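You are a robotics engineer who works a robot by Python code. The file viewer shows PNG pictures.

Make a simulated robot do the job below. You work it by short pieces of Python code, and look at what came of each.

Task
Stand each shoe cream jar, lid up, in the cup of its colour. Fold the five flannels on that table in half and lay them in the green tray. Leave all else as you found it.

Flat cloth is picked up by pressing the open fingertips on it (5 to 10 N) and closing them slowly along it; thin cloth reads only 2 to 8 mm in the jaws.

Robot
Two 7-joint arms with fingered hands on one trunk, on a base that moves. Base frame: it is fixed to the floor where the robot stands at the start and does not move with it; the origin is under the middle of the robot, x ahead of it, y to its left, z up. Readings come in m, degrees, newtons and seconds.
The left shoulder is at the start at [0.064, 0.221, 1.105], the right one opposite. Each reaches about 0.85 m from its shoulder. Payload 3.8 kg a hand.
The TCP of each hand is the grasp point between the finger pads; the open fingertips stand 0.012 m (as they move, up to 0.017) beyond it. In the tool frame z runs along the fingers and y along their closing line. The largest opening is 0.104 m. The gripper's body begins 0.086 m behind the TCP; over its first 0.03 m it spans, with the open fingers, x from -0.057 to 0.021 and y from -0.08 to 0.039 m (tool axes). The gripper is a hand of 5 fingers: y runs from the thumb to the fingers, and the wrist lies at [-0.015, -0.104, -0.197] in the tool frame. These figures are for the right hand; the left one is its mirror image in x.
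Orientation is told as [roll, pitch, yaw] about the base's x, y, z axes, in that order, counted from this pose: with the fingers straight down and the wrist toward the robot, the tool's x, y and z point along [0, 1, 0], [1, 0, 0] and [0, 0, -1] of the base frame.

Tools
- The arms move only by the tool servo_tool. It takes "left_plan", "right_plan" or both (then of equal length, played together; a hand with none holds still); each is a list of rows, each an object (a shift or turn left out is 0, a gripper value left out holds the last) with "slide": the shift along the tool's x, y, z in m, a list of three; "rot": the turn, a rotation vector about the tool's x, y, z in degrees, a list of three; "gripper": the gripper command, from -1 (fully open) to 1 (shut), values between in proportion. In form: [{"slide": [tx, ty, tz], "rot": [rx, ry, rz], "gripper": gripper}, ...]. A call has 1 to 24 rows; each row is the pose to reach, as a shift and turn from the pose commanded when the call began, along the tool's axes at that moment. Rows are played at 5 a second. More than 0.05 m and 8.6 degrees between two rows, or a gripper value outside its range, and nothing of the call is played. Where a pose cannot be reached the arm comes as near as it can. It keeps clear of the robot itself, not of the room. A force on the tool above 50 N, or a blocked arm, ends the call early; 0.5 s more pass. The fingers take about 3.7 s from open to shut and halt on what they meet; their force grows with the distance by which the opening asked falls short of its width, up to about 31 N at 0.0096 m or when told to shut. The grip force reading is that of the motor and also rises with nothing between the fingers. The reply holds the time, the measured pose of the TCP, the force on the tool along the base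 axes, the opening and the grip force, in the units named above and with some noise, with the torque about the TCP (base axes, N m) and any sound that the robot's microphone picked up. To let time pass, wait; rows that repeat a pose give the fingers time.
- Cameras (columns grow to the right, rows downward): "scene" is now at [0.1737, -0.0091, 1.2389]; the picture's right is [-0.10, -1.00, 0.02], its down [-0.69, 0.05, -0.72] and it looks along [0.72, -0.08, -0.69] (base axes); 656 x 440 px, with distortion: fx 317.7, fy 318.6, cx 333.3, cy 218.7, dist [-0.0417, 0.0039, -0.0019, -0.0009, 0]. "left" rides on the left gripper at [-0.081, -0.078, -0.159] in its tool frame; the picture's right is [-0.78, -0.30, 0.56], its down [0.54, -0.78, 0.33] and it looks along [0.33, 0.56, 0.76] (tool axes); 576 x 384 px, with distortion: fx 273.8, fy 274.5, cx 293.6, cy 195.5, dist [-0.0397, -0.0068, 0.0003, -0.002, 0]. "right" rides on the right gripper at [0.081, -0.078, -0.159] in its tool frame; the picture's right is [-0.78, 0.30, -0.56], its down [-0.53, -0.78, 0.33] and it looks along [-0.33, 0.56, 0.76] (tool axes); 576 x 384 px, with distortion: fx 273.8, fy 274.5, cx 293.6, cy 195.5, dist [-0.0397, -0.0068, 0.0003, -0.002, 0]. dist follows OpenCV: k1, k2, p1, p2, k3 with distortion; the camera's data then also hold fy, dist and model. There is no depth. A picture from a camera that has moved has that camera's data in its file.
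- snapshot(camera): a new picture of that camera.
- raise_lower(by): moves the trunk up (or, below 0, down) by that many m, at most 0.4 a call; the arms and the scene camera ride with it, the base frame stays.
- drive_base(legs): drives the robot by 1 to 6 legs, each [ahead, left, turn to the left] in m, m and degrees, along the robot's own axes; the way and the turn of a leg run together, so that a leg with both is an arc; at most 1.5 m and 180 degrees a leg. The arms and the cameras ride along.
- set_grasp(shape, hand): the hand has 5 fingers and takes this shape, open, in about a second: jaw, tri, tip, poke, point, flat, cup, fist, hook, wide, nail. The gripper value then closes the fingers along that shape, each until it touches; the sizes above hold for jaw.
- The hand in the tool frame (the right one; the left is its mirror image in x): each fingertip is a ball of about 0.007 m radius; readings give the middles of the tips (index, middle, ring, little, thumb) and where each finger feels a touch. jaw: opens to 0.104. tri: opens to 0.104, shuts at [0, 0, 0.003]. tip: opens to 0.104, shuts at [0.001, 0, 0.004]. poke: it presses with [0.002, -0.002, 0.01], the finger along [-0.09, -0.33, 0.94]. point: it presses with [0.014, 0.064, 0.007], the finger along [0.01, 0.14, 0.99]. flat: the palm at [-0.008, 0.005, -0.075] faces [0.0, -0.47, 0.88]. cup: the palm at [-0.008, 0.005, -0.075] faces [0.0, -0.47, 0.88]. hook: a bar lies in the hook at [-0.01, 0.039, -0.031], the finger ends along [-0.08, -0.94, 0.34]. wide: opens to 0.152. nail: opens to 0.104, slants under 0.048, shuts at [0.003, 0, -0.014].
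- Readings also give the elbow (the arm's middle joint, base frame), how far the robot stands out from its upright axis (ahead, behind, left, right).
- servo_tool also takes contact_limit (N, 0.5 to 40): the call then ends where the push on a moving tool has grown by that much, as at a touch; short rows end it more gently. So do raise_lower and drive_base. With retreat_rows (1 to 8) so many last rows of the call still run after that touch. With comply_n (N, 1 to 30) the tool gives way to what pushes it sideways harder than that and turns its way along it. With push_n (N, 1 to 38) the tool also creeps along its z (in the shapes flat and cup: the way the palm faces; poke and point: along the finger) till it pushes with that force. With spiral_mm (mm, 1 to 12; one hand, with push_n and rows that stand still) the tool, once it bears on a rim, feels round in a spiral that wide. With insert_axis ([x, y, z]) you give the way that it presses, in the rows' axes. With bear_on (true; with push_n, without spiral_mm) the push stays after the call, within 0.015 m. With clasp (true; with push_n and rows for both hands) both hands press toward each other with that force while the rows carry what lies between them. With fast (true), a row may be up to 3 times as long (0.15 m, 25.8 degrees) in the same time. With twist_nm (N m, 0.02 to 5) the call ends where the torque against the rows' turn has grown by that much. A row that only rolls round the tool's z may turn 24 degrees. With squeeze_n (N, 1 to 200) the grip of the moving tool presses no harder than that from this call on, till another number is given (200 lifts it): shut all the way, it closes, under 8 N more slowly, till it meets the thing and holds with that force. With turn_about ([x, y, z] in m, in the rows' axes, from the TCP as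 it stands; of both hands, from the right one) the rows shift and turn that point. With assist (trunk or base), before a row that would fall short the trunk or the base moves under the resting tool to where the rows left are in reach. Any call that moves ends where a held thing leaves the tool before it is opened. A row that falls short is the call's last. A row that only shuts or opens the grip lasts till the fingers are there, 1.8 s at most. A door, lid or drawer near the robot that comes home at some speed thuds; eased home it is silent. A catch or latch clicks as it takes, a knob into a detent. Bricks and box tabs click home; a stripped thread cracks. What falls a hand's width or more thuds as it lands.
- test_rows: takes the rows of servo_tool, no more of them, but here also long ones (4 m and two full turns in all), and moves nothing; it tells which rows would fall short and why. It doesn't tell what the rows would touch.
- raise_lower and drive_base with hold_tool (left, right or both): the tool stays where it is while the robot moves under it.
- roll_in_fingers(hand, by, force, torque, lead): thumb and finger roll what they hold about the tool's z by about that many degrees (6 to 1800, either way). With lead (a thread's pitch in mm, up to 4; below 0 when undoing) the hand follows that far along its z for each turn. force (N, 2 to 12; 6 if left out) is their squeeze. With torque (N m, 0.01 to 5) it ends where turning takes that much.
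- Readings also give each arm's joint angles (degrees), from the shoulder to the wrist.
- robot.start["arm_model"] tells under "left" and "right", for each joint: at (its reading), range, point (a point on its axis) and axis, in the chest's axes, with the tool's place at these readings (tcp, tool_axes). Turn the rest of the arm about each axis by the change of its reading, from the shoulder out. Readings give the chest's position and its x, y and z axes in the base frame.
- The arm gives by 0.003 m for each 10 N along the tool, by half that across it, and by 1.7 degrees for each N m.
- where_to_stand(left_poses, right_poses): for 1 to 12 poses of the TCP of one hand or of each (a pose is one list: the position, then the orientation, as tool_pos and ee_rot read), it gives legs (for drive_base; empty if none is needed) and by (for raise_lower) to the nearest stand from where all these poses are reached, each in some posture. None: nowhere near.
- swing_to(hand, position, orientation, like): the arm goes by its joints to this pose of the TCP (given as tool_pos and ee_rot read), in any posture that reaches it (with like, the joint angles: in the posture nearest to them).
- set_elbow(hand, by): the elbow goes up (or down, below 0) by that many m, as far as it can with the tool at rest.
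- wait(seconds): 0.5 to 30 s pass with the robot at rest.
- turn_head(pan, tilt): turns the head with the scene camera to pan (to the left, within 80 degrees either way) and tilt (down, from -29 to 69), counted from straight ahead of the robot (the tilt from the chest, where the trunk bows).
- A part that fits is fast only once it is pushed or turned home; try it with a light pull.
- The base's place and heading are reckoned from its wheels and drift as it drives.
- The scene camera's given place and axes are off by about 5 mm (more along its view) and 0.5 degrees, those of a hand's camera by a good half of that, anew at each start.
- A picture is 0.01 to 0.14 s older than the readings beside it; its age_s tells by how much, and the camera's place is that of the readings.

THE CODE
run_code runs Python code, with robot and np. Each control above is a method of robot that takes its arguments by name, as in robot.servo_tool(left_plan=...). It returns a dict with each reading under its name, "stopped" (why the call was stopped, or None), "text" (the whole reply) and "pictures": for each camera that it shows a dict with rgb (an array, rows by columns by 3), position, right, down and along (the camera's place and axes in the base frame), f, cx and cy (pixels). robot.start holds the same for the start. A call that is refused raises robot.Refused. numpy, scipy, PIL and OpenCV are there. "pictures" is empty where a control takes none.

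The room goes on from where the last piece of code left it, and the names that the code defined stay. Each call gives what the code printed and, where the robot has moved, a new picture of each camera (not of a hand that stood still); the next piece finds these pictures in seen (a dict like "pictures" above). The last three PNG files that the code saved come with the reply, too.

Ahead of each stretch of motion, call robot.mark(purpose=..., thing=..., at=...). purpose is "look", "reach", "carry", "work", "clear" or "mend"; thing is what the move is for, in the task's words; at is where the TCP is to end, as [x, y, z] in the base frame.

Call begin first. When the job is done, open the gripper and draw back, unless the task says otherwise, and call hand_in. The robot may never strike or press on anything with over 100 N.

Request:
begin()

```text
The code runs in /workdir/runs/start0.
clock: 0.0
left_tool_pos: [0.5241, 0.0402, 0.9465]
left_ee_rot: [0.1, -0.1, -0.4]
left_force: [0.0, 0.0, 0.0]
left_ft_torque: [0.0, 0.0, 0.0]
left_opening: 0.1038
left_finger_force: 0.0
left_shape: jaw
left_fingertips: [[-0.0058, 0.058, 0.0038], [0.0108, 0.0588, 0.004], [0.0267, 0.06, 0.0001], [0.0433, 0.0579, -0.0187], [0.0005, -0.0587, 0.0021]]
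left_joint angles: [84.6, 31.9, -66.3, 112.8, 46.3, -97.1, 67.9]
left_elbow: [0.3188, 0.353, 1.0419]
right_tool_pos: [0.3267, -0.6241, 1.0003]
right_ee_rot: [-0.2, 0.0, -0.1]
right_force: [0.0, 0.0, 0.0]
right_ft_torque: [0.0, 0.0, 0.0]
right_opening: 0.1038
right_finger_force: 0.1
right_shape: jaw
right_fingertips: [[0.0062, 0.0579, 0.003], [-0.0108, 0.0591, 0.0047], [-0.0279, 0.0587, -0.0007], [-0.0425, 0.0561, -0.0198], [-0.0001, -0.0582, 0.0023]]
right_joint angles: [-31.0, 61.1, 81.3, 97.1, 84.7, -91.5, -21.5]
right_elbow: [-0.01, -0.4908, 1.0161]
trunk travel left (down, up): [-0.187, 0.27]
robot x, y, heading: [-0.0007, 0.0032, -0.1]
stands out: [0.6, 0.32, 0.42, 0.68]
chest position: [0.0253, -0.0001, 1.112]
chest axes: [[0.9818, 0.0001, -0.1899], [0.0, 1.0, 0.0001], [0.1899, -0.0001, 0.9818]]
head pan, tilt: [-5.6, 33.0]
at 0 s; pictures: scene, right, left
```

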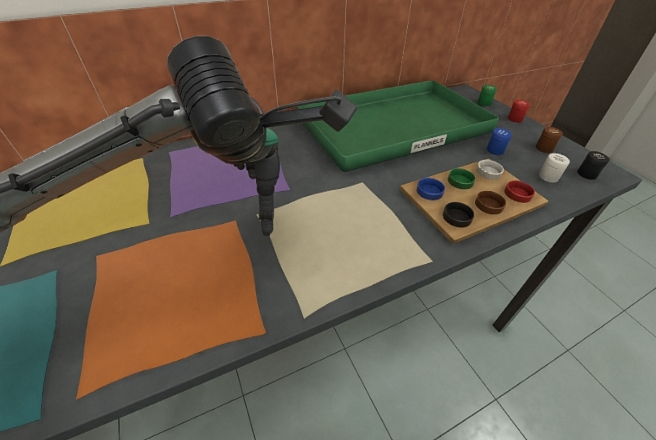

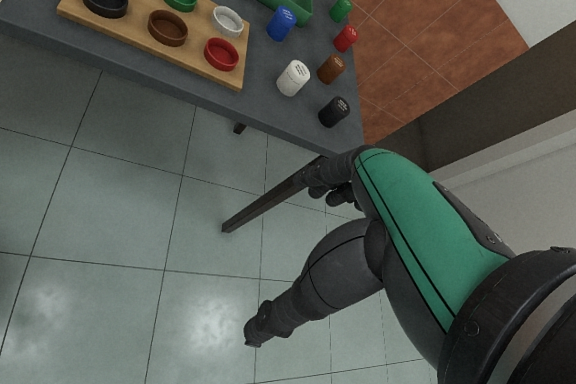

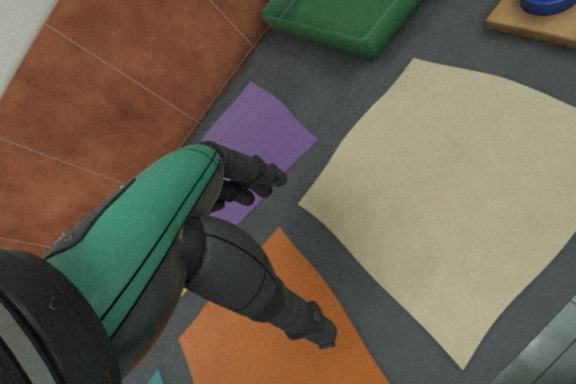

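```python
import numpy as np, cv2, json
from PIL import Image
s=robot.start
print(s.keys())
for k,v in s['pictures'].items():
    print(k,{a:(b if a!='rgb' else b.shape) for a,b in v.items()})
print(json.dumps(s['arm_model'],default=str)[:4000])
def up(rgb,name,box=None,sc=2):
    im=Image.fromarray(rgb)
    if box: im=im.crop(box)
    im=im.resize((int(im.width*sc),int(im.height*sc)),Image.BICUBIC); im.save(name)
up(s['pictures']['scene']['rgb'],'a.png',None,2)
up(s['pictures']['scene']['rgb'],'b.png',(380,60,656,260),5)
up(s['pictures']['right']['rgb'],'c.png',(40,0,400,160),4)
print([m for m in dir(robot) if not m.startswith('_')])
```

```text
dict_keys(['stopped', 'text', 'clock', 'left_tool_pos', 'left_ee_rot', 'left_force', 'left_ft_torque', 'left_opening', 'left_finger_force', 'left_shape', 'left_fingertips', 'left_joint angles', 'left_elbow', 'right_tool_pos', 'right_ee_rot', 'right_force', 'right_ft_torque', 'right_opening', 'right_finger_force', 'right_shape', 'right_fingertips', 'right_joint angles', 'right_elbow', 'trunk travel left (down, up)', 'robot x, y, heading', 'stands out', 'chest position', 'chest axes', 'head pan, tilt', 'pictures', 'arm_model'])
scene {'position': array([ 0.1737, -0.0091,  1.2389]), 'right': array([-0.096 , -0.9952,  0.0185]), 'down': array([-0.6914,  0.0533, -0.7205]), 'along': array([ 0.7161, -0.0819, -0.6932]), 'f': 317.7, 'cx': 333.3, 'cy': 218.7, 'fy': 318.6, 'dist': array([-0.0417,  0.0039, -0.0019, -0.0009,  0.    ]), 'model': 'radial', 'age_s': 0.035, 'rgb': (440, 656, 3)}
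right {'position': array([ 0.2491, -0.5427,  1.1599]), 'right': array([ 0.2955, -0.7735,  0.5606]), 'down': array([-0.7773, -0.5359, -0.3295]), 'along': array([ 0.5553, -0.3384, -0.7597]), 'f': 273.8, 'cx': 293.6, 'cy': 195.5, 'fy': 274.5, 'dist': array([-0.0397, -0.0068,  0.0003, -0.002 ,  0.    ]), 'model': 'radial', 'age_s': 0.027, 'rgb': (384, 576, 3)}
left {'position': array([ 0.4445, -0.0396,  1.1049]), 'right': array([-0.3008, -0.7741, -0.557 ]), 'down': array([-0.7729,  0.54  , -0.3331]), 'along': array([ 0.5587,  0.3303, -0.7608]), 'f': 273.8, 'cx': 293.6, 'cy': 195.5, 'fy': 274.5, 'dist': array([-0.0397, -0.0068,  0.0003, -0.002 ,  0.    ]), 'model': 'radial', 'age_s': 0.041, 'rgb': (384, 576, 3)}
{"left": {"at": [84.55, 31.92, -66.29, 112.82, 46.25, -97.08, 67.88], "range": [[-66.0, 170.0], [-23.0, 147.0], [-147.0, 147.0], [2.0, 144.0], [-164.0, 164.0], [-115.0, 115.0], [-172.0, 172.0]], "point": [[0.0397, 0.1522, 0.0002], [0.0397, 0.2212, 0.0002], [0.1137, 0.2675, -0.0069], [0.3019, 0.3526, -0.0128], [0.3468, 0.2614, 0.0266], [0.3805, 0.0559, 0.1065], [0.4214, 0.0557, 0.0697]], "axis": [[0.0, -1.0, 0.0001], [0.0947, 0.0001, 0.9955], [-0.845, -0.5287, 0.0804], [0.1249, -0.3414, -0.9316], [-0.1515, 0.9214, -0.3579], [-0.622, -0.3703, -0.6899], [-0.7437, 0.0036, 0.6685]], "slides": [false, false, false, false, false, false, false], "tcp": [0.5207, 0.0404, -0.0672], "tool_axes": [[0.0072, 1.0, 0.0027], [0.9814, -0.0076, 0.1916], [0.1916, 0.0013, -0.9815]]}, "right": {"at": [-31.04, 61.13, 81.26, 97.11, 84.67, -91.47, -21.48], "range": [[-66.0, 170.0], [-23.0, 147.0], [-147.0, 147.0], [2.0, 144.0], [-164.0, 164.0], [-115.0, 115.0], [-172.0, 172.0]], "point": [[0.0397, -0.152, 0.0002], [0.0397, -0.221, 0.0002], [0.0179, -0.2977, -0.036], [-0.0159, -0.4908, -0.1009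], [0.0421, -0.5566, -0.0362], [0.1766, -0.638, 0.1221], [0.2174, -0.6382, 0.0853]], "axis": [[0.0, -1.0, 0.0001], [-0.8569, 0.0001, 0.5155], [-0.2489, -0.8757, -0.4136], [-0.7783, -0.0733, 0.6236], [0.6028, -0.365, 0.7095], [-0.2472, -0.9309, -0.2689], [0.743, -0.004, -0.6693]], "slides": [false, false, false, false, false, false, false], "tcp": [0.3167, -0.6239, -0.0517], "tool_axes": [[0.0023, 1.0, -0.0033], [0.9817, -0.0017, 0.1906], [0.1906, -0.0037, -0.9817]]}}
['Refused', 'start']
at 0 s; pictures: a.png, b.png, c.png
```

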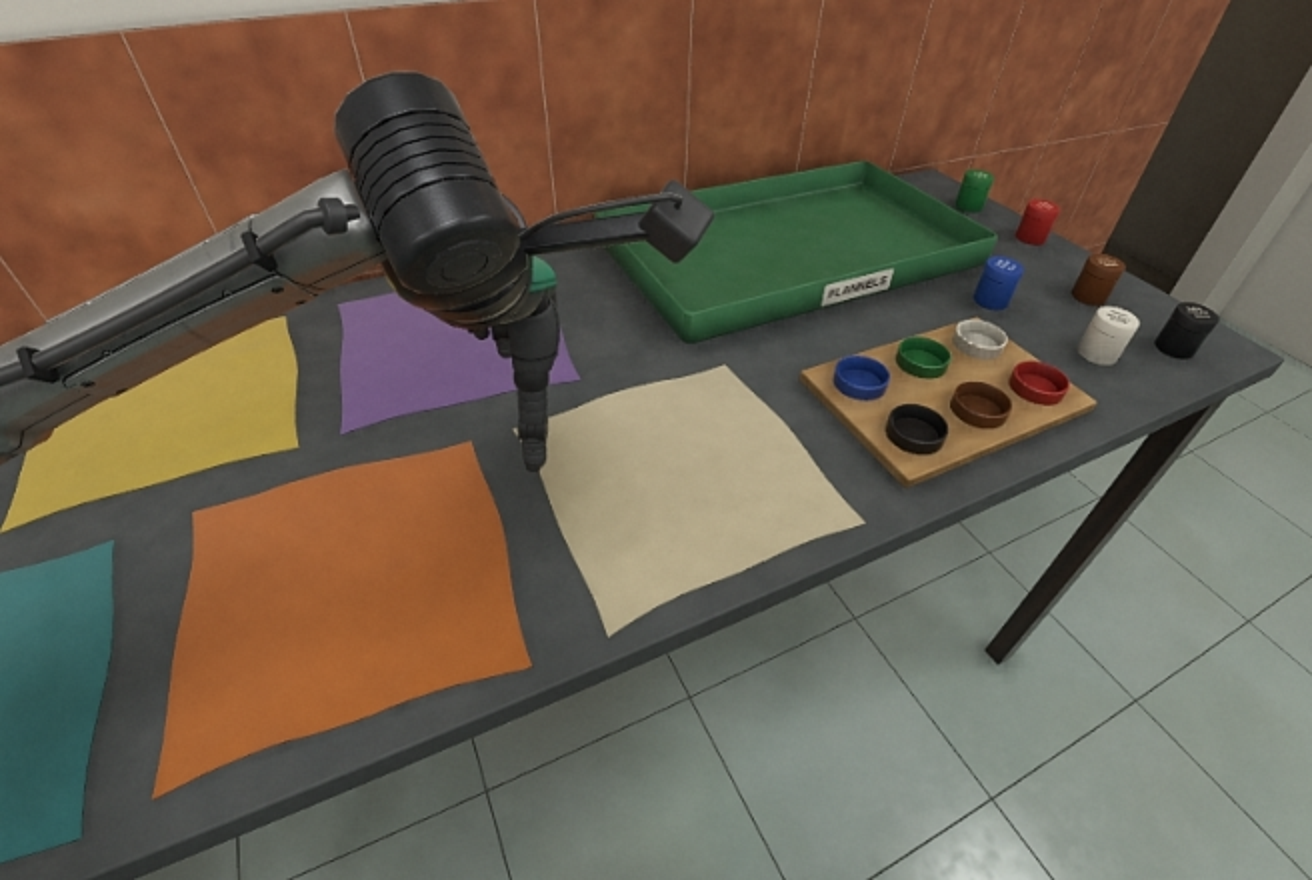

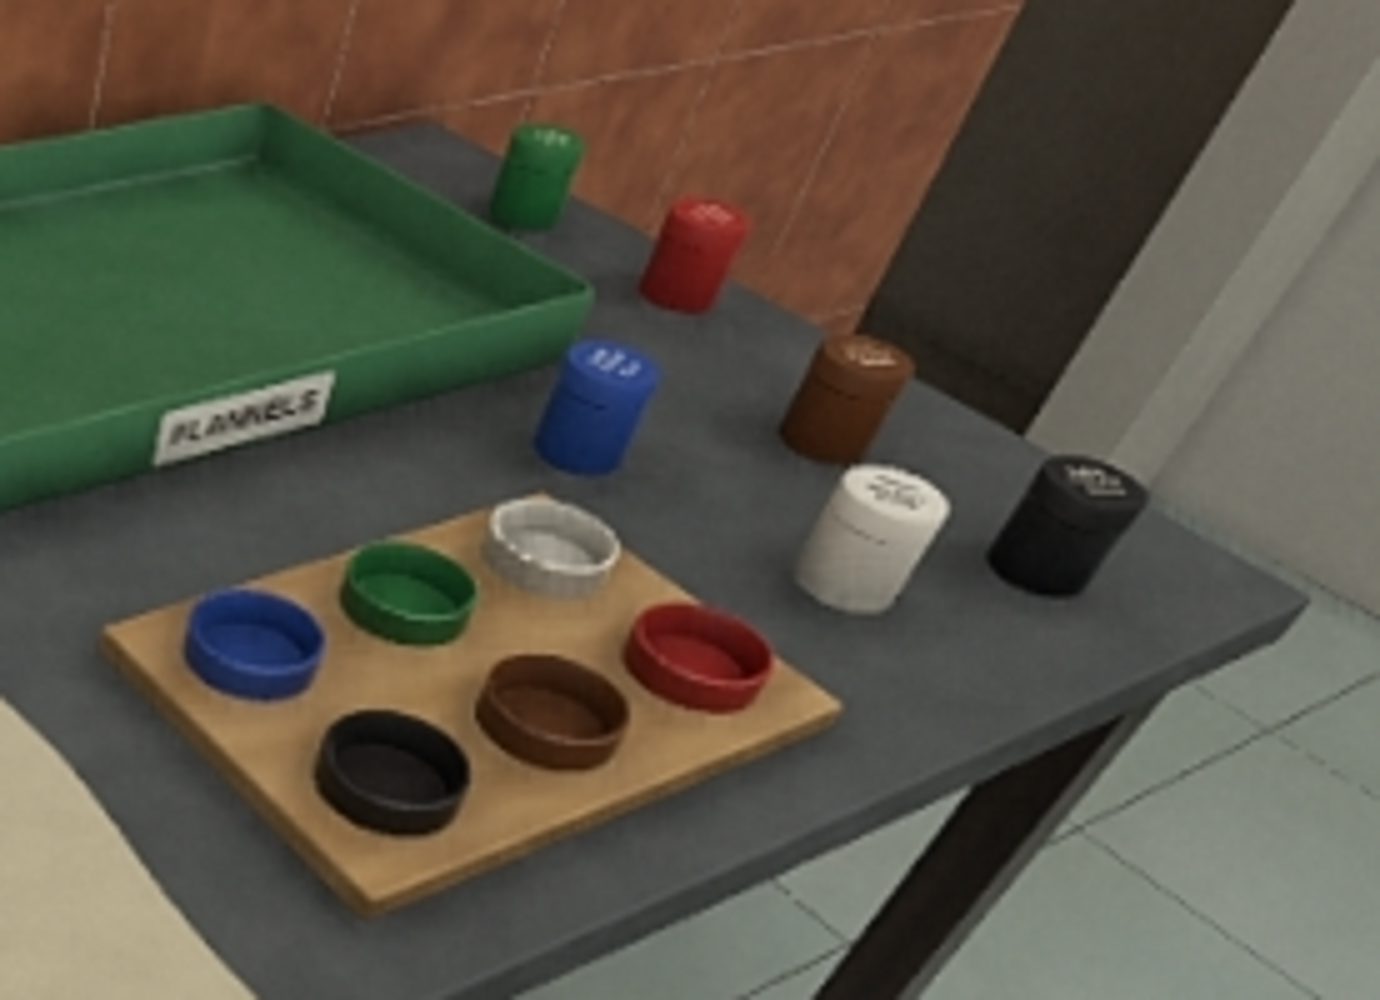

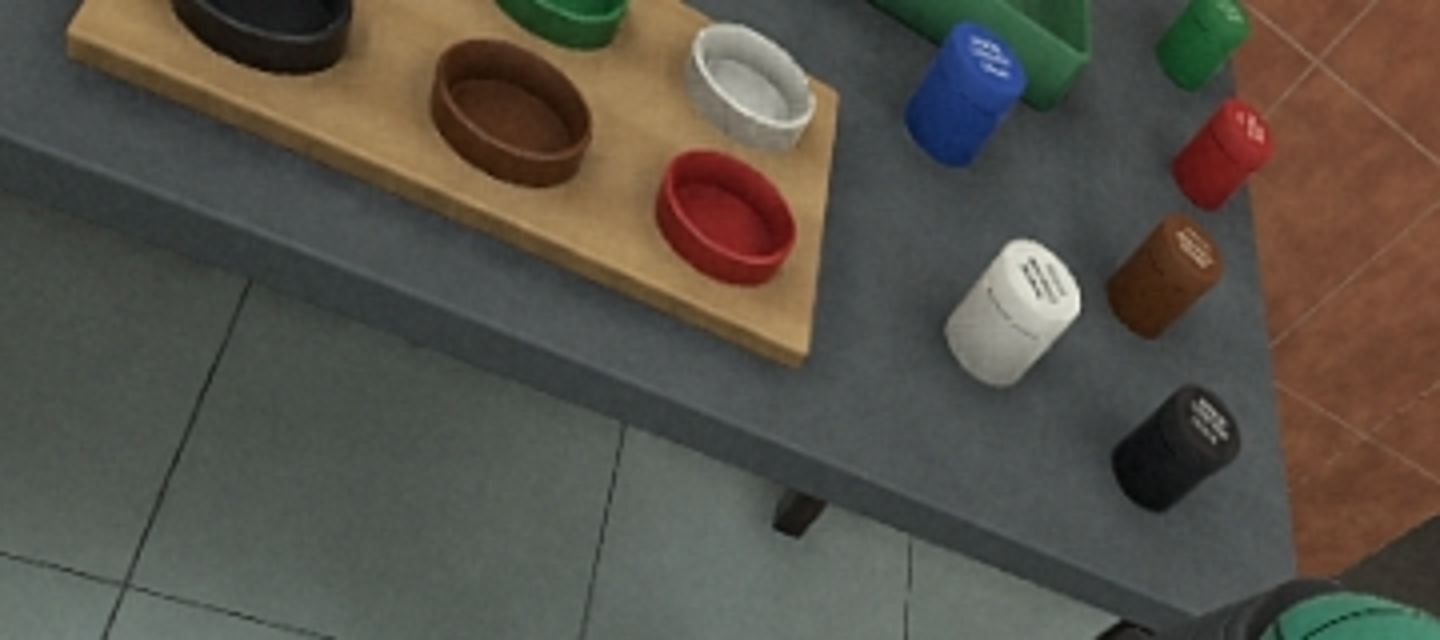

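```python
from scipy.spatial.transform import Rotation as Rot
def Kof(p): return np.array([[p['f'],0,p['cx']],[0,p.get('fy',p['f']),p['cy']],[0,0,1.]])
def Rof(p): return np.array([p['right'],p['down'],p['along']],float).T
def ray(p,uv):
    n=cv2.undistortPointsIter(np.array(uv,float).reshape(-1,1,2),Kof(p),np.array(p['dist'],float),None,None,(3,50,1e-9)).reshape(-1,2)
    d=np.c_[n,np.ones(len(n))]@Rof(p).T
    d/=np.linalg.norm(d,axis=1)[:,None]
    return d[0] if np.ndim(uv)==1 else d
def onz(p,uv,z):
    d=ray(p,uv); o=np.array(p['position'])
    t=(z-o[2])/d[...,2]
    return o+d*np.asarray(t)[...,None]
def proj(p,X):
    X=np.array(X,float); c=(X.reshape(-1,3)-p['position'])@Rof(p)
    uv,_=cv2.projectPoints(c,np.zeros(3),np.zeros(3),Kof(p),np.array(p['dist'],float))
    uv=uv.reshape(-1,2); return uv[0] if X.ndim==1 else uv
def tri(obs):
    A=np.zeros((3,3));b=np.zeros(3)
    for p,uv in obs:
        d=ray(p,uv);M=np.eye(3)-np.outer(d,d);A+=M;b+=M@p['position']
    X=np.linalg.solve(A,b)
    return X,[np.round(proj(p,X)-uv,1) for p,uv in obs]
np.set_printoptions(precision=4,suppress=True,linewidth=150)
P0=s['pictures'];S,L,R=P0['scene'],P0['left'],P0['right']
print('cream far right',tri([(S,(362.5,182.5)),(L,(414,58))]))
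print('cream near left',tri([(S,(304,318)),(L,(464,370))]))
print('cream far left',tri([(S,(256.5,215)),(L,(298,204))]))
print('orange far right',tri([(S,(236,221)),(L,(279,227))]))
print('orange far left',tri([(S,(96,256)),(L,(179,340))]))
print('purple near right',tri([(S,(289.5,189.5)),(L,(318,139))]))
def sb(x,y): return (380+x/5-.4,60+y/5-.4)
def rc(x,y): return (40+x/4-.375,y/4-.375)
print('board near right top',tri([(S,sb(840,705)),(R,rc(805,353))]))
print('board near left top',tri([(S,sb(370,900)),(R,rc(68,35))]))
print('board far right top',tri([(S,sb(543,492)),(R,rc(838,93))]))
for n,a,b in [('white',(895,490),(1040,279)),('black',(1095,480),(1210,417)),('brown',(868,353),(1195,246)),('blue',(613,362),(990,55)),('red',(710,212),(1250,125)),('green',(550,137),(1232,12)),
   ('cup red',(700,645),(728,208)),('cup brown',(553,700),(513,100)),('cup white',(555,535),(753,78))]:
    print(n,tri([(S,sb(*a)),(R,rc(*b))]))
```

```text
cream far right (array([ 0.7294, -0.1392,  0.81  ]), [array([ 1.5, -0.9]), array([-1.7,  2.9])])
cream near left (array([0.4116, 0.0024, 0.8074]), [array([0.8, 0.1]), array([-1.5,  0.3])])
cream far left (array([0.6546, 0.093 , 0.7954]), [array([-0.1, -0.1]), array([ 0.1, -0. ])])
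orange far right (array([0.6368, 0.1316, 0.7994]), [array([-0.4, -0.3]), array([0.6, 0.1])])
orange far left (array([0.5609, 0.3665, 0.8037]), [array([-0.2, -0.3]), array([0.3, 0.1])])
purple near right (array([0.7428, 0.026 , 0.7858]), [array([0.5, 0.3]), array([-0.9,  0.1])])
board near right top (array([ 0.64  , -0.5315,  0.804 ]), [array([0. , 0.8]), array([ 0.6, -0.8])])
board near left top (array([ 0.5442, -0.2788,  0.8049]), [array([0.2, 1.7]), array([ 1.2, -2. ])])
board far right top (array([ 0.8058, -0.4696,  0.8068]), [array([-0.1,  0.6]), array([ 0.5, -0.7])])
white (array([ 0.7388, -0.5997,  0.8467]), [array([-0.1,  0.8]), array([ 0.6, -0.8])])
black (array([ 0.7454, -0.712 ,  0.8466]), [array([-0., -0.]), array([-0.1,  0.1])])
brown (array([ 0.8662, -0.6681,  0.8472]), [array([-0.1,  0.4]), array([ 0.3, -0.3])])
blue (array([ 0.8604, -0.5187,  0.8484]), [array([-0.1,  0.4]), array([ 0.3, -0.4])])
red (array([ 1.0355, -0.6719,  0.8485]), [array([-0.1,  0.4]), array([ 0.3, -0.3])])
green (array([ 1.1564, -0.6271,  0.8463]), [array([-0.1,  0.3]), array([ 0.2, -0.3])])
cup red (array([ 0.6654, -0.4718,  0.8197]), [array([-0.,  1.]), array([ 0.7, -1.1])])
cup brown (array([ 0.6342, -0.3881,  0.8202]), [array([0. , 1.1]), array([ 0.8, -1.2])])
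cup white (array([ 0.7466, -0.4419,  0.822 ]), [array([-0.1,  1. ]), array([ 0.7, -1.1])])
at 0 s; pictures: none, as the robot has not moved
```

```python
robot.mark(purpose="look",thing="flannels on the table",at=list(s['left_tool_pos']))
r=robot.turn_head(pan=40,tilt=35)
print(r['text'])
SL=robot.snapshot(camera='scene')['pictures']['scene']
up(SL['rgb'],'a.png',None,2)
def topview(p,z,x0,x1,y0,y1,res=0.0015,name=None):
    xs=np.arange(x1,x0,-res); ys=np.arange(y1,y0,-res)
    X,Y=np.meshgrid(xs,ys,indexing='ij')
    pts=np.c_[X.ravel(),Y.ravel(),np.full(X.size,z)]
    c=(pts-p['position'])@Rof(p)
    uv=proj(p,pts); bad=(c[:,2]<0.02)|(np.hypot(c[:,0],c[:,1])/np.maximum(c[:,2],1e-3)>1.7)
    uv[bad]=-100
    uv=uv.reshape(X.shape+(2,)).astype(np.float32)
    im=cv2.remap(p['rgb'],uv[...,0],uv[...,1],cv2.INTER_CUBIC)
    im=np.ascontiguousarray(im)
    for x in np.arange(np.ceil(x0*10)/10,x1,0.1):
        r_=int((x1-x)/res); cv2.line(im,(0,r_),(12,r_),(255,255,255),1); cv2.putText(im,'%.1f'%x,(14,r_+4),0,0.4,(255,255,255),1)
        for y in np.arange(np.ceil(y0*10)/10,y1,0.1):
            cv2.circle(im,(int((y1-y)/res),r_),1,(255,255,255),-1)
    for y in np.arange(np.ceil(y0*10)/10,y1,0.1):
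        c_=int((y1-y)/res); cv2.putText(im,'%.1f'%y,(c_-12,14),0,0.4,(255,255,255),1)
    if name: Image.fromarray(im).save(name)
    return im
topview(S,0.797,0.1,1.35,-0.9,1.0,name='b.png');topview(SL,0.797,0.0,1.25,-0.6,1.3,name='c.png');
```

```text
clock: 1.5
left_tool_pos: [0.524, 0.0402, 0.9465]
left_ee_rot: [0.1, -0.1, -0.4]
left_force: [0.0, -0.1, -0.1]
left_ft_torque: [0.01, -0.01, 0.01]
left_opening: 0.1038
left_finger_force: 0.0
left_shape: jaw
left_fingertips: [[-0.0058, 0.058, 0.0038], [0.0108, 0.0588, 0.004], [0.0267, 0.06, 0.0001], [0.0433, 0.0579, -0.0187], [0.0005, -0.0587, 0.0021]]
left_joint angles: [84.6, 31.9, -66.3, 112.8, 46.3, -97.1, 67.9]
left_elbow: [0.3188, 0.353, 1.0419]
right_tool_pos: [0.3267, -0.6241, 1.0003]
right_ee_rot: [-0.2, 0.0, -0.1]
right_force: [0.1, -0.1, 0.0]
right_ft_torque: [0.01, 0.01, 0.01]
right_opening: 0.1038
right_finger_force: 0.0
right_shape: jaw
right_fingertips: [[0.0062, 0.0579, 0.003], [-0.0108, 0.0591, 0.0047], [-0.0279, 0.0587, -0.0007], [-0.0425, 0.0561, -0.0198], [-0.0001, -0.0582, 0.0023]]
right_joint angles: [-31.0, 61.1, 81.3, 97.1, 84.7, -91.5, -21.5]
right_elbow: [-0.01, -0.4908, 1.0161]
trunk travel left (down, up): [-0.187, 0.27]
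robot x, y, heading: [-0.0007, 0.0032, -0.1]
stands out: [0.6, 0.32, 0.42, 0.68]
chest position: [0.0252, -0.0001, 1.112]
chest axes: [[0.9818, 0.0001, -0.1899], [0.0, 1.0, 0.0001], [0.1899, -0.0001, 0.9818]]
head pan, tilt: [40.0, 35.1]
at 2 s; pictures: scene, a.png, b.png, c.png
```

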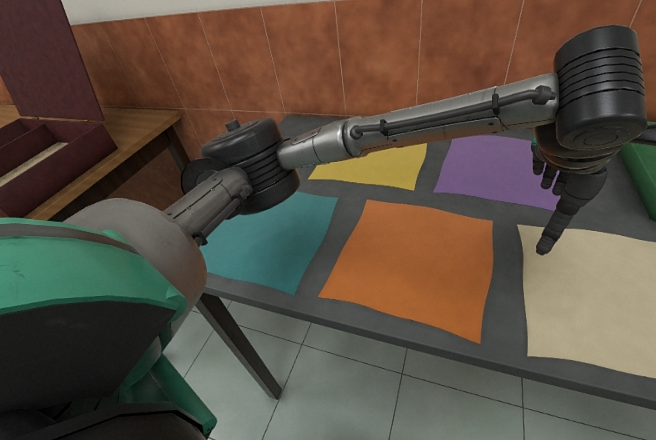

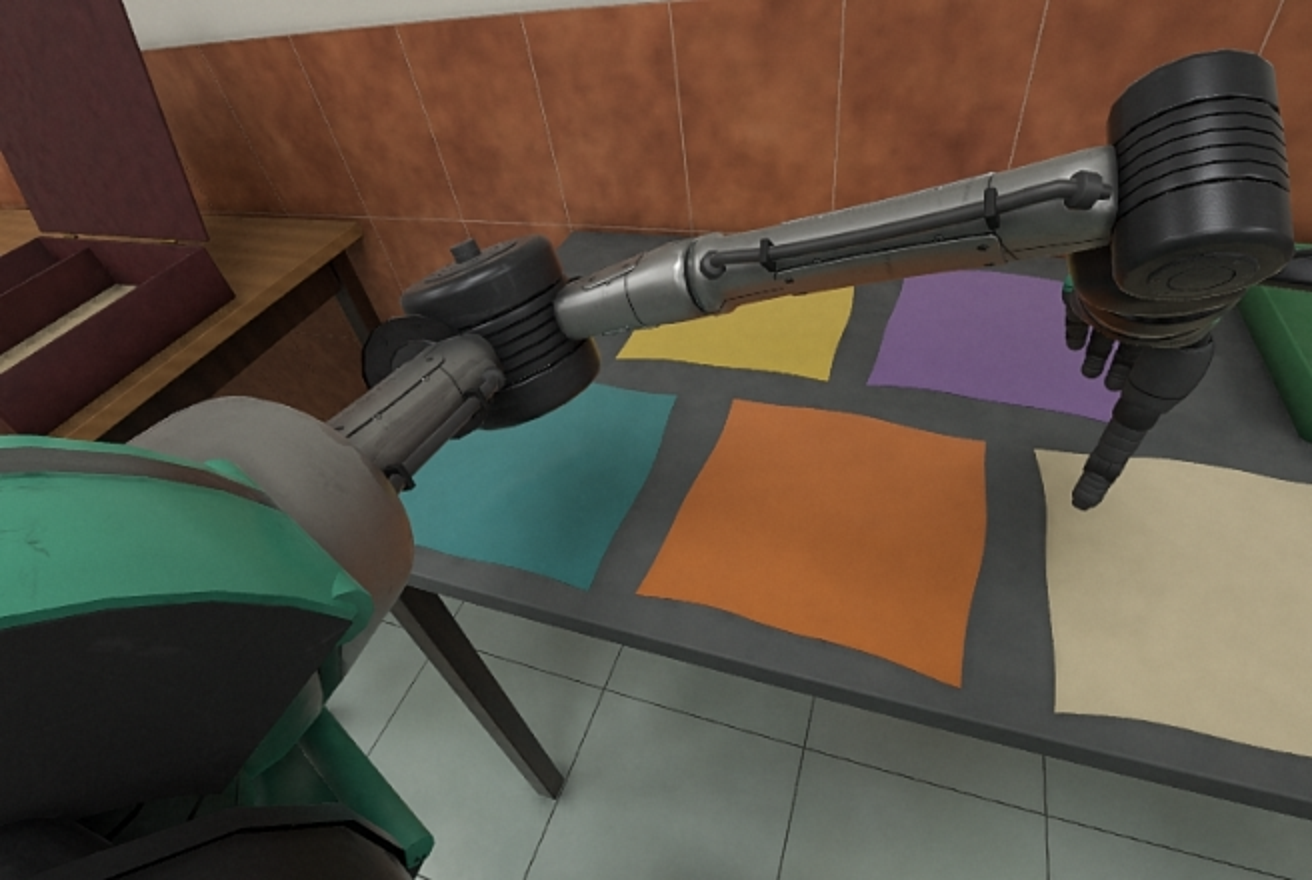

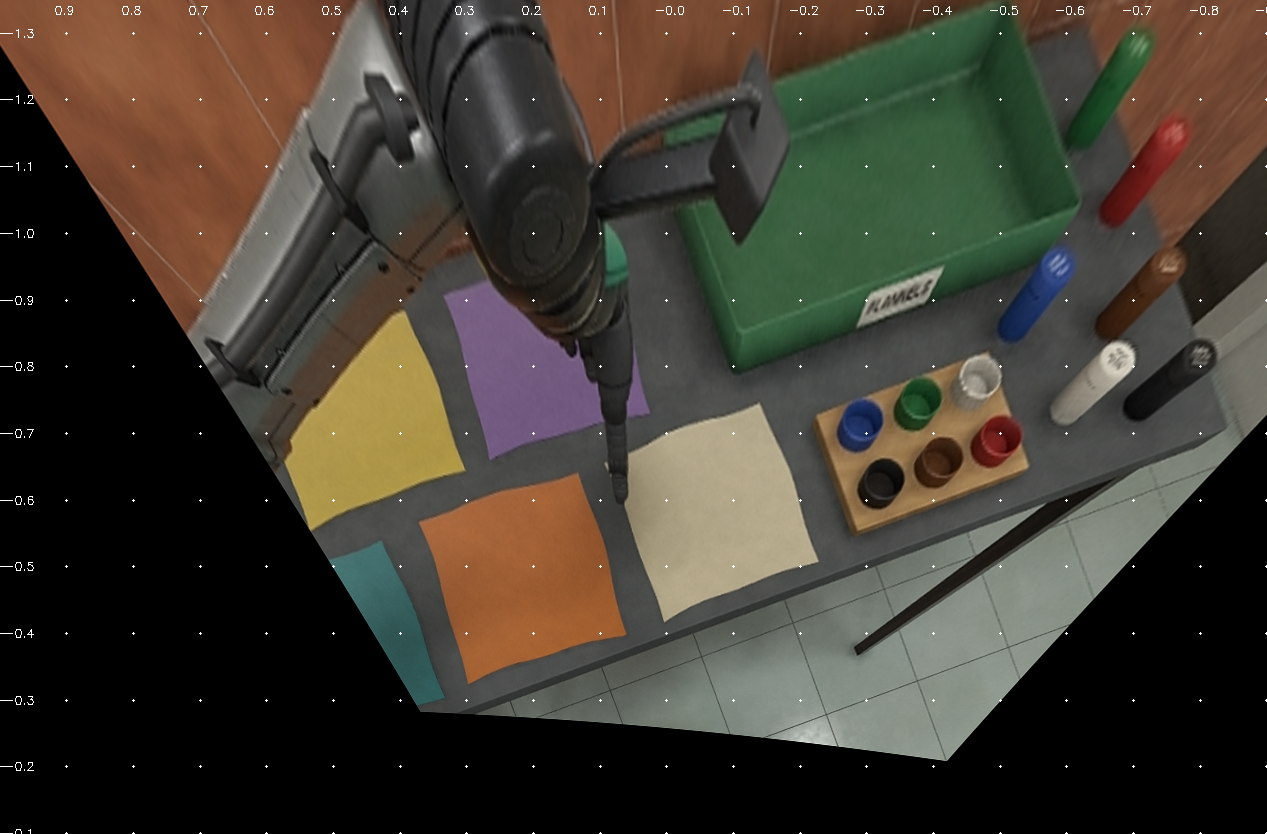

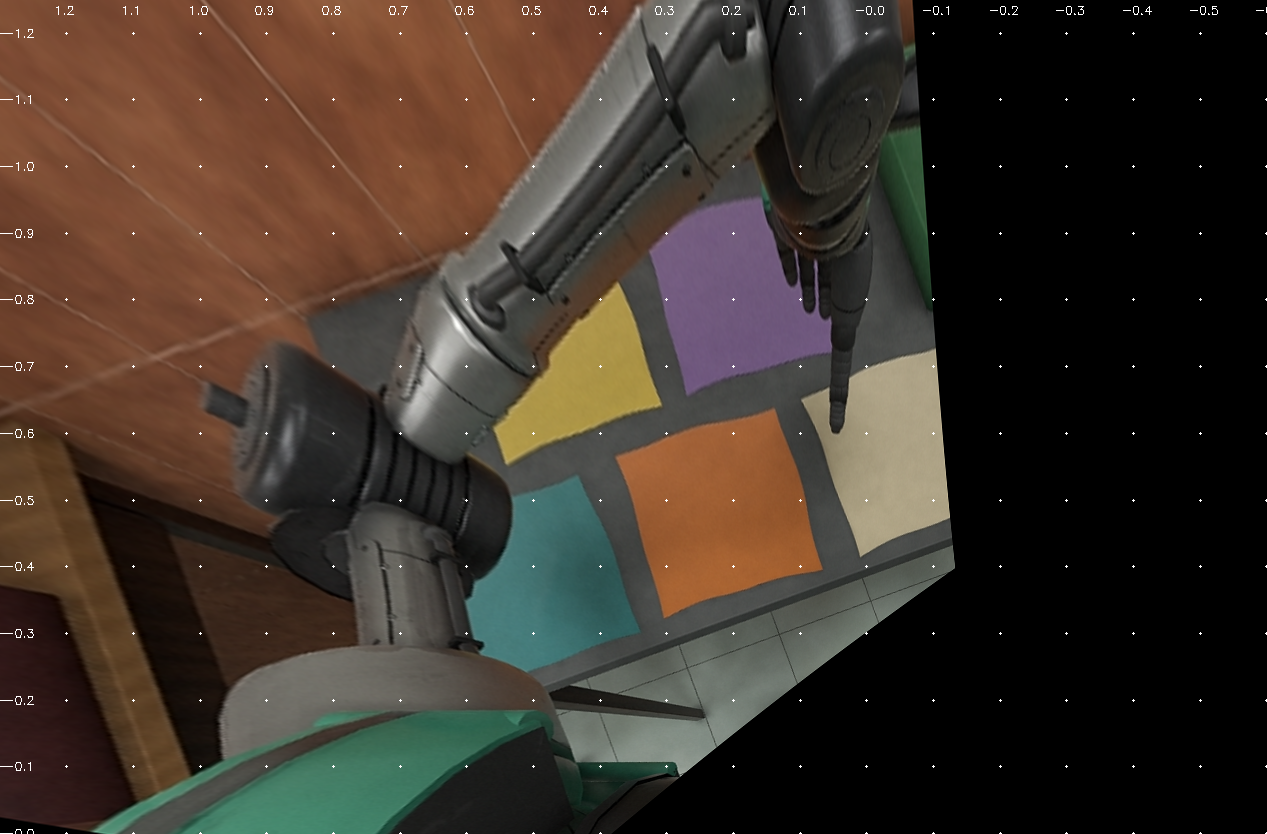

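```python
robot.mark(purpose="look",thing="shoe cream jars and cups",at=list(s['right_tool_pos']))
r=robot.turn_head(pan=-42,tilt=35)
SR=robot.snapshot(camera='scene')['pictures']['scene']
up(SR['rgb'],'a.png',None,2)
print({a:b for a,b in SR.items() if a!='rgb'})
```

```text
{'position': array([ 0.1495, -0.0609,  1.2403]), 'right': array([-0.6561, -0.7439,  0.1268]), 'down': array([-0.5748,  0.3837, -0.7228]), 'along': array([ 0.489 , -0.5471, -0.6794]), 'f': 317.7, 'cx': 333.3, 'cy': 218.7, 'fy': 318.6, 'dist': array([-0.0417,  0.0039, -0.0019, -0.0009,  0.    ]), 'model': 'radial', 'age_s': 0.028}
at 3 s; pictures: scene, a.png
```

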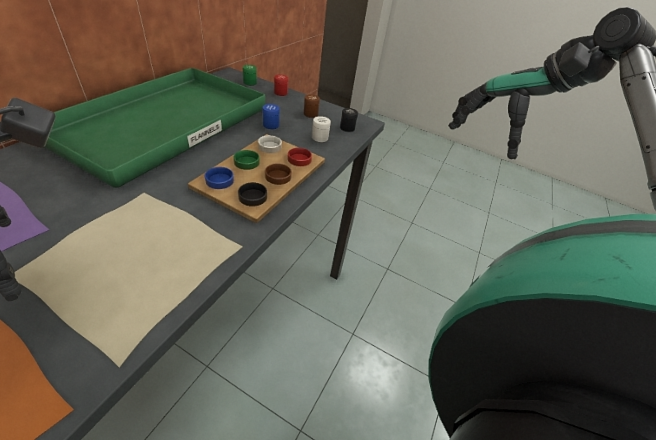

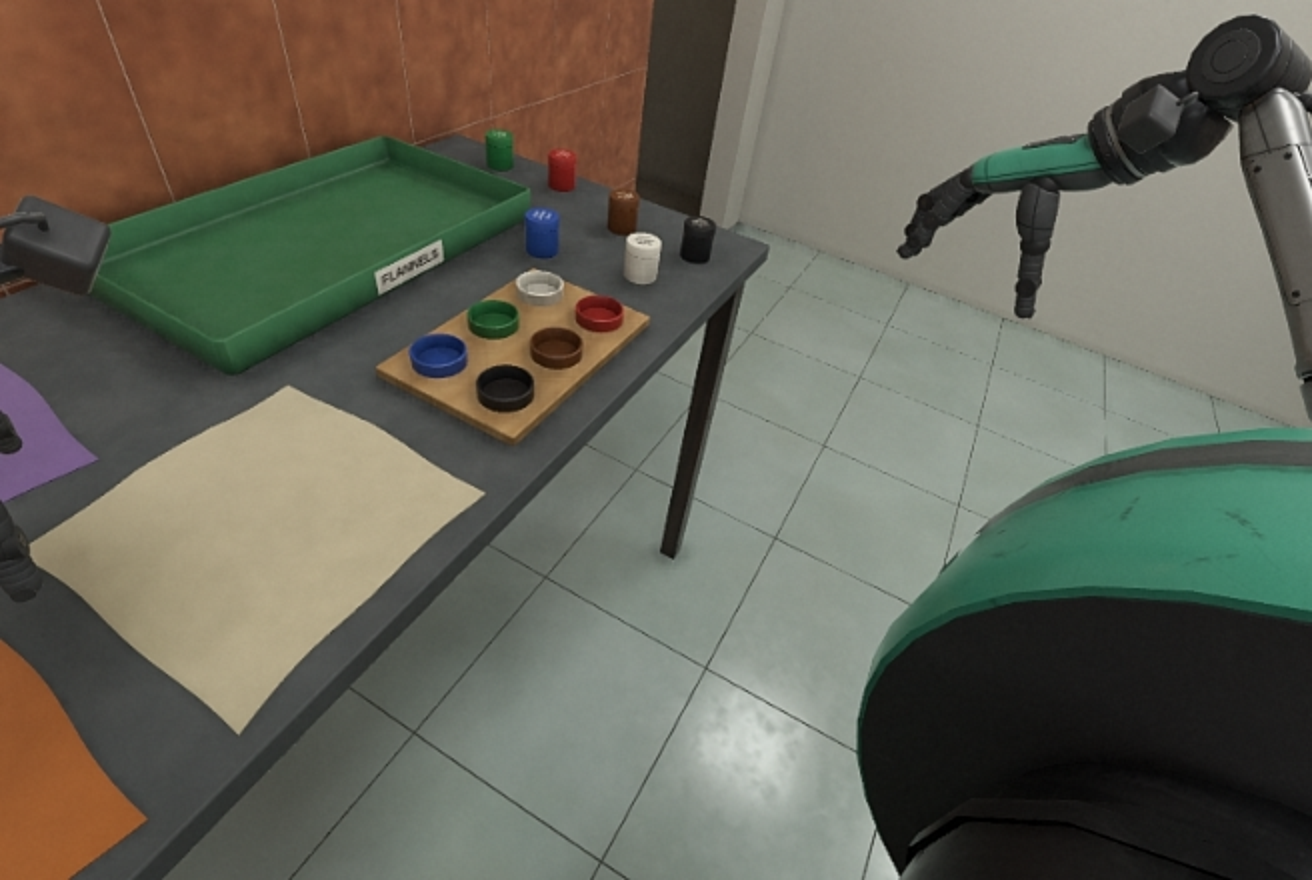

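```python
e1=onz(SR,(769/2,247/2),0.795); e2=onz(SL,(420/2,572/2),0.795); e3=onz(S,(1283/2,360/2),0.795); e4=onz(S,(100/2,868/2),0.795)
print(e1,e2,e3,e4)
d=e2-e3; TH=np.degrees(np.arctan2(-d[0],d[1])); print(TH)
def T(p,th=None):
    a=np.radians(TH if th is None else th); p=np.array(p,float); q=p.copy()
    q[...,0]=p[...,0]*np.cos(a)+p[...,1]*np.sin(a); q[...,1]=-p[...,0]*np.sin(a)+p[...,1]*np.cos(a); return q
def B(q):
    return T(q,-TH)
print([T(e) for e in (e1,e2,e3,e4)])
print('leg',T(onz(SR,(670/2,555/2),0)),T(onz(SL,(553/2,795/2),0)),'wall',T(onz(SR,(1105/2,353/2),0)),T(onz(SR,(742/2,225/2),0)))
print('far corners',T(onz(SR,(458/2,134/2),.795)),T(onz(SL,(572/2,231/2),.795)))
jars0=dict(white=(0.7388,-0.5997),black=(0.7454,-0.712),brown=(0.8662,-0.6681),blue=(0.8604,-0.5187),red=(1.0355,-0.6719),green=(1.1564,-0.6271))
cups0={n:onz(S,sb(*uv),0.82)[:2] for n,uv in dict(red=(700,645),brown=(553,700),white=(555,535),black=(393,760),green=(410,582),blue=(256,632)).items()}
for n in jars0: print(n,T(jars0[n]),T(cups0[n]))
for n,uv in dict(nl=(345,155),nr=(498,118),fr=(432,81),fl=(298,107)).items(): print('tray',n,T(onz(S,uv,0.84)))
print(tri([(S,sb(592,292)),(R,rc(1088,58))]))
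poses=[[*jars0[n],0.83,0,0,TH] for n in jars0]+[[*cups0[n],0.85,0,0,TH] for n in jars0]
r=robot.where_to_stand(right_poses=poses); print(r['text'])
poses=[[*jars0[n],0.83,0,0,TH] for n in jars0 if n!='green']+[[*cups0[n],0.85,0,0,TH] for n in jars0]
r=robot.where_to_stand(right_poses=poses); print(r['text'])
```

```text
[ 0.7085 -0.8489  0.795 ] [0.2273 0.4796 0.795 ] [ 0.7089 -0.8409  0.795 ] [0.2866 0.3134 0.795 ]
20.03888908221272
[array([ 0.3747, -1.0403,  0.795 ]), array([0.3779, 0.3727, 0.795 ]), array([ 0.3779, -1.0329,  0.795 ]), array([0.3766, 0.1962, 0.795 ])]
leg [ 0.4122 -0.9953  0.    ] [0.4037 0.4741 0.    ] wall [-0.6047 -2.8535  0.    ] [ 1.0139 -2.8224  0.    ]
far corners [ 1.0219 -1.0523  0.795 ] [1.0167 0.5273 0.795 ]
white [ 0.4886 -0.8165] [ 0.5549 -0.6772]
black [ 0.4563 -0.9243] [ 0.4651 -0.497 ]
brown [ 0.5848 -0.9245] [ 0.4656 -0.5848]
blue [ 0.6306 -0.7821] [ 0.5539 -0.4984]
red [ 0.7426 -0.986 ] [ 0.4658 -0.6738]
green [ 0.8715 -0.9854] [ 0.5545 -0.5864]
tray nl [ 0.7093 -0.3685  0.84  ]
tray nr [ 0.706  -0.8515  0.84  ]
tray fr [ 0.9991 -0.8498  0.84  ]
tray fl [ 0.986  -0.3595  0.84  ]
(array([ 0.9604, -0.5618,  0.8371]), [array([-0.,  0.]), array([-0., -0.])])
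legs: [[0.375, -0.675, 0.0], [0.0, 0.0, 60.0]]
by: 0.2
legs: [[0.3, -0.45, 0.0]]
by: 0.0
at 3 s; pictures: scene
```

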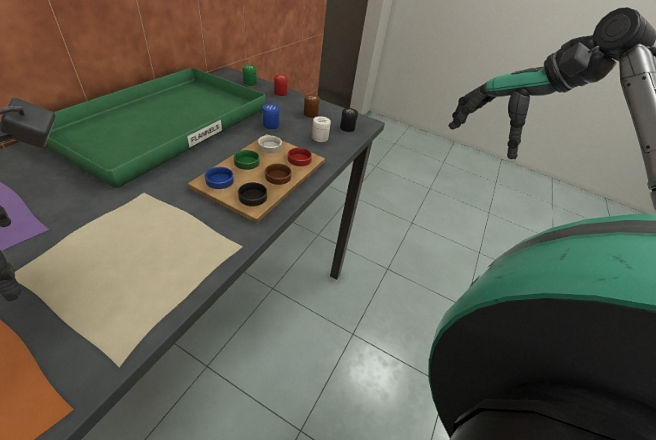

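```python
robot.mark(purpose="look",thing="room between robot and table",at=list(s['right_tool_pos']))
r=robot.turn_head(pan=0,tilt=66)
SD=robot.snapshot(camera='scene')['pictures']['scene']
up(SD['rgb'],'a.png',None,2)
print({a:b for a,b in SD.items() if a!='rgb'})
```

```text
{'position': array([ 0.1349, -0.0001,  1.2003]), 'right': array([ 0.    , -1.    , -0.0001]), 'down': array([-0.9741,  0.    , -0.2263]), 'along': array([ 0.2263,  0.0001, -0.9741]), 'f': 317.7, 'cx': 333.3, 'cy': 218.7, 'fy': 318.6, 'dist': array([-0.0417,  0.0039, -0.0019, -0.0009,  0.    ]), 'model': 'radial', 'age_s': 0.024}
at 5 s; pictures: scene, a.png
```

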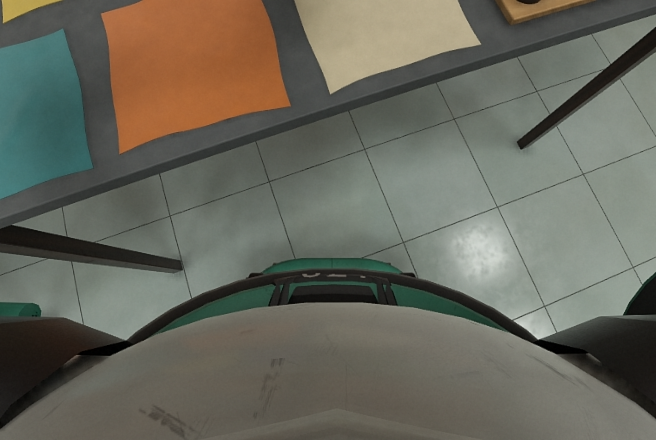

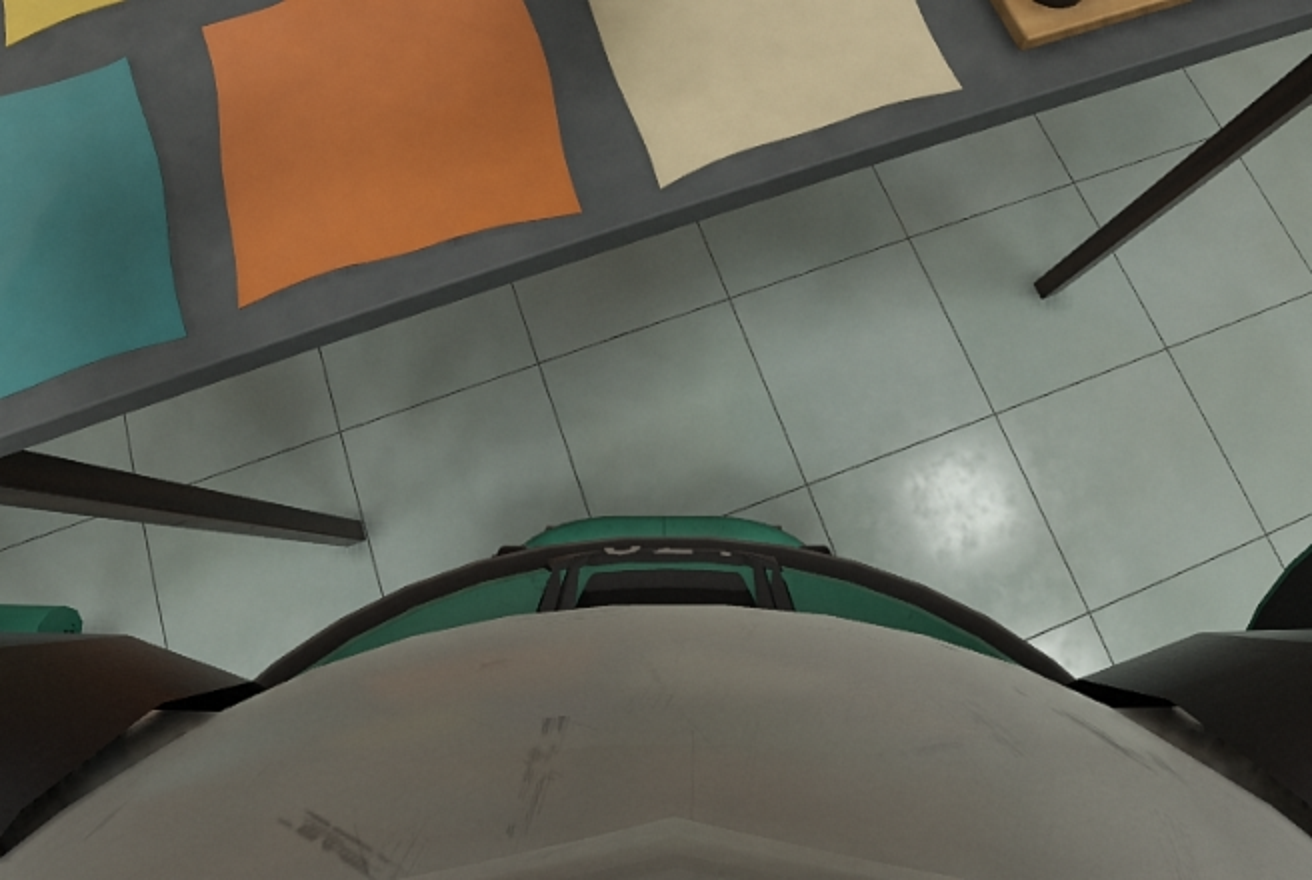

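```python
from scipy.optimize import least_squares
AM=s['arm_model']
R0=np.array([[0,1,0],[1,0,0],[0,0,-1.]]).T
def Rrpy(rpy): return Rot.from_euler('xyz',rpy,degrees=True).as_matrix()@R0
def rpyof(Rm): return Rot.from_matrix(Rm@R0.T).as_euler('xyz',degrees=True)
def fk(h,q,full=False):
    m=AM[h]; Rm=np.eye(3); t=np.zeros(3); pts=[]
    for i in range(7):
        a=np.array(m['axis'][i]);a/=np.linalg.norm(a);p=np.array(m['point'][i])
        pts.append(Rm@p+t)
        Ri=Rot.from_rotvec(a*np.radians(q[i]-m['at'][i])).as_matrix()
        t=Rm@(p-Ri@p)+t; Rm=Rm@Ri
    P=Rm@np.array(m['tcp'])+t; A=Rm@np.array(m['tool_axes']).T
    return (P,A,np.array(pts)) if full else (P,A)
def chest_of(r): return np.array(r['chest position']),np.array(r['chest axes']).T
def ik(h,P,Rm,chest,q0,margin=4):
    c,C=chest; Pc=C.T@(np.array(P)-c); Rc=C.T@Rm
    rg=np.array(AM[h]['range']);lo=rg[:,0]+margin;hi=rg[:,1]-margin
    q0=np.clip(q0,lo+.01,hi-.01)
    def f(q):
        p,A=fk(h,q); return np.r_[(p-Pc)*1000,Rot.from_matrix(A@Rc.T).as_rotvec()*200,(q-q0)*0.005]
    o=least_squares(f,q0,bounds=(lo,hi),max_nfev=60)
    e=f(o.x); return o.x,np.linalg.norm(e[:3]),np.degrees(np.linalg.norm(e[3:6])/200)
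c0,C0=chest_of(s)
for h in('left','right'):
    p,A=fk(h,s[h+'_joint angles']); print(c0+C0@p,rpyof(C0@A))
def chest_at(u,v,hd,c=c0,C=C0):
    Z=Rot.from_euler('z',TH+hd,degrees=True).as_matrix()
    return B([u,v,0])+Z@c,Z@C
qR=np.array(s['right_joint angles']);qL=np.array(s['left_joint angles'])
import time;t0=time.time()
for (u,v,hd) in [(0.15,-0.72,0),(0.15,-0.76,15),(0.15,-0.76,25)]:
    ch=chest_at(u,v,hd); print('stand',u,v,hd)
    for pit in (0,-10,-20):
      for yw in (0,):
        out=[]
        for n in ('green','red','black'):
            q,ep,er=ik('right',[*jars0[n],0.83],Rrpy([0,pit,TH+yw]),ch,np.array([40,20,40,80,60,-70,0.])); out.append('%s %.0f/%.0f el%.0f'%(n,ep,er,q[3]))
        for n in ('black','red','green'):
            q,ep,er=ik('right',[*cups0[n],0.85],Rrpy([0,pit,TH+yw]),ch,qR); out.append('c%s %.0f/%.0f el%.0f'%(n,ep,er,q[3]))
        print(pit,yw,out)
print(time.time()-t0)
```

```text
[0.5237 0.0403 0.9474] [ 0.076  -0.0835 -0.4245]
[ 0.3262 -0.624   1.0013] [-0.1706 -0.0978 -0.0952]
stand 0.15 -0.72 0
0 0 ['green 0/0 el62', 'red 0/0 el103', 'black 60/17 el140', 'cblack 161/34 el140', 'cred 0/0 el134', 'cgreen 101/23 el133']
-10 0 ['green 0/0 el73', 'red 0/0 el109', 'black 81/21 el140', 'cblack 154/51 el140', 'cred 0/0 el136', 'cgreen 103/24 el136']
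-20 0 ['green 0/0 el81', 'red 0/0 el114', 'black 75/20 el140', 'cblack 3/1 el100', 'cred 0/0 el137', 'cgreen 107/26 el139']
stand 0.15 -0.76 15
0 0 ['green 0/0 el83', 'red 0/0 el116', 'black 83/25 el140', 'cblack 134/31 el136', 'cred 43/14 el140', 'cgreen 70/19 el131']
-10 0 ['green 0/0 el91', 'red 0/0 el122', 'black 98/26 el140', 'cblack 139/34 el139', 'cred 0/0 el137', 'cgreen 75/21 el134']
-20 0 ['green 0/0 el97', 'red 0/0 el126', 'black 87/20 el140', 'cblack 143/37 el140', 'cred 0/0 el136', 'cgreen 82/23 el137']
stand 0.15 -0.76 25
0 0 ['green 0/0 el91', 'red 0/0 el122', 'black 96/30 el140', 'cblack 99/26 el135', 'cred 32/10 el140', 'cgreen 39/11 el130']
-10 0 ['green 0/0 el99', 'red 0/0 el128', 'black 92/27 el140', 'cblack 106/29 el138', 'cred 6/2 el140', 'cgreen 47/14 el134']
-20 0 ['green 0/0 el104', 'red 0/0 el132', 'black 89/23 el140', 'cblack 114/32 el140', 'cred 67/21 el140', 'cgreen 56/17 el137']
6.131577968597412
at 5 s; pictures: none, as the robot has not moved
```

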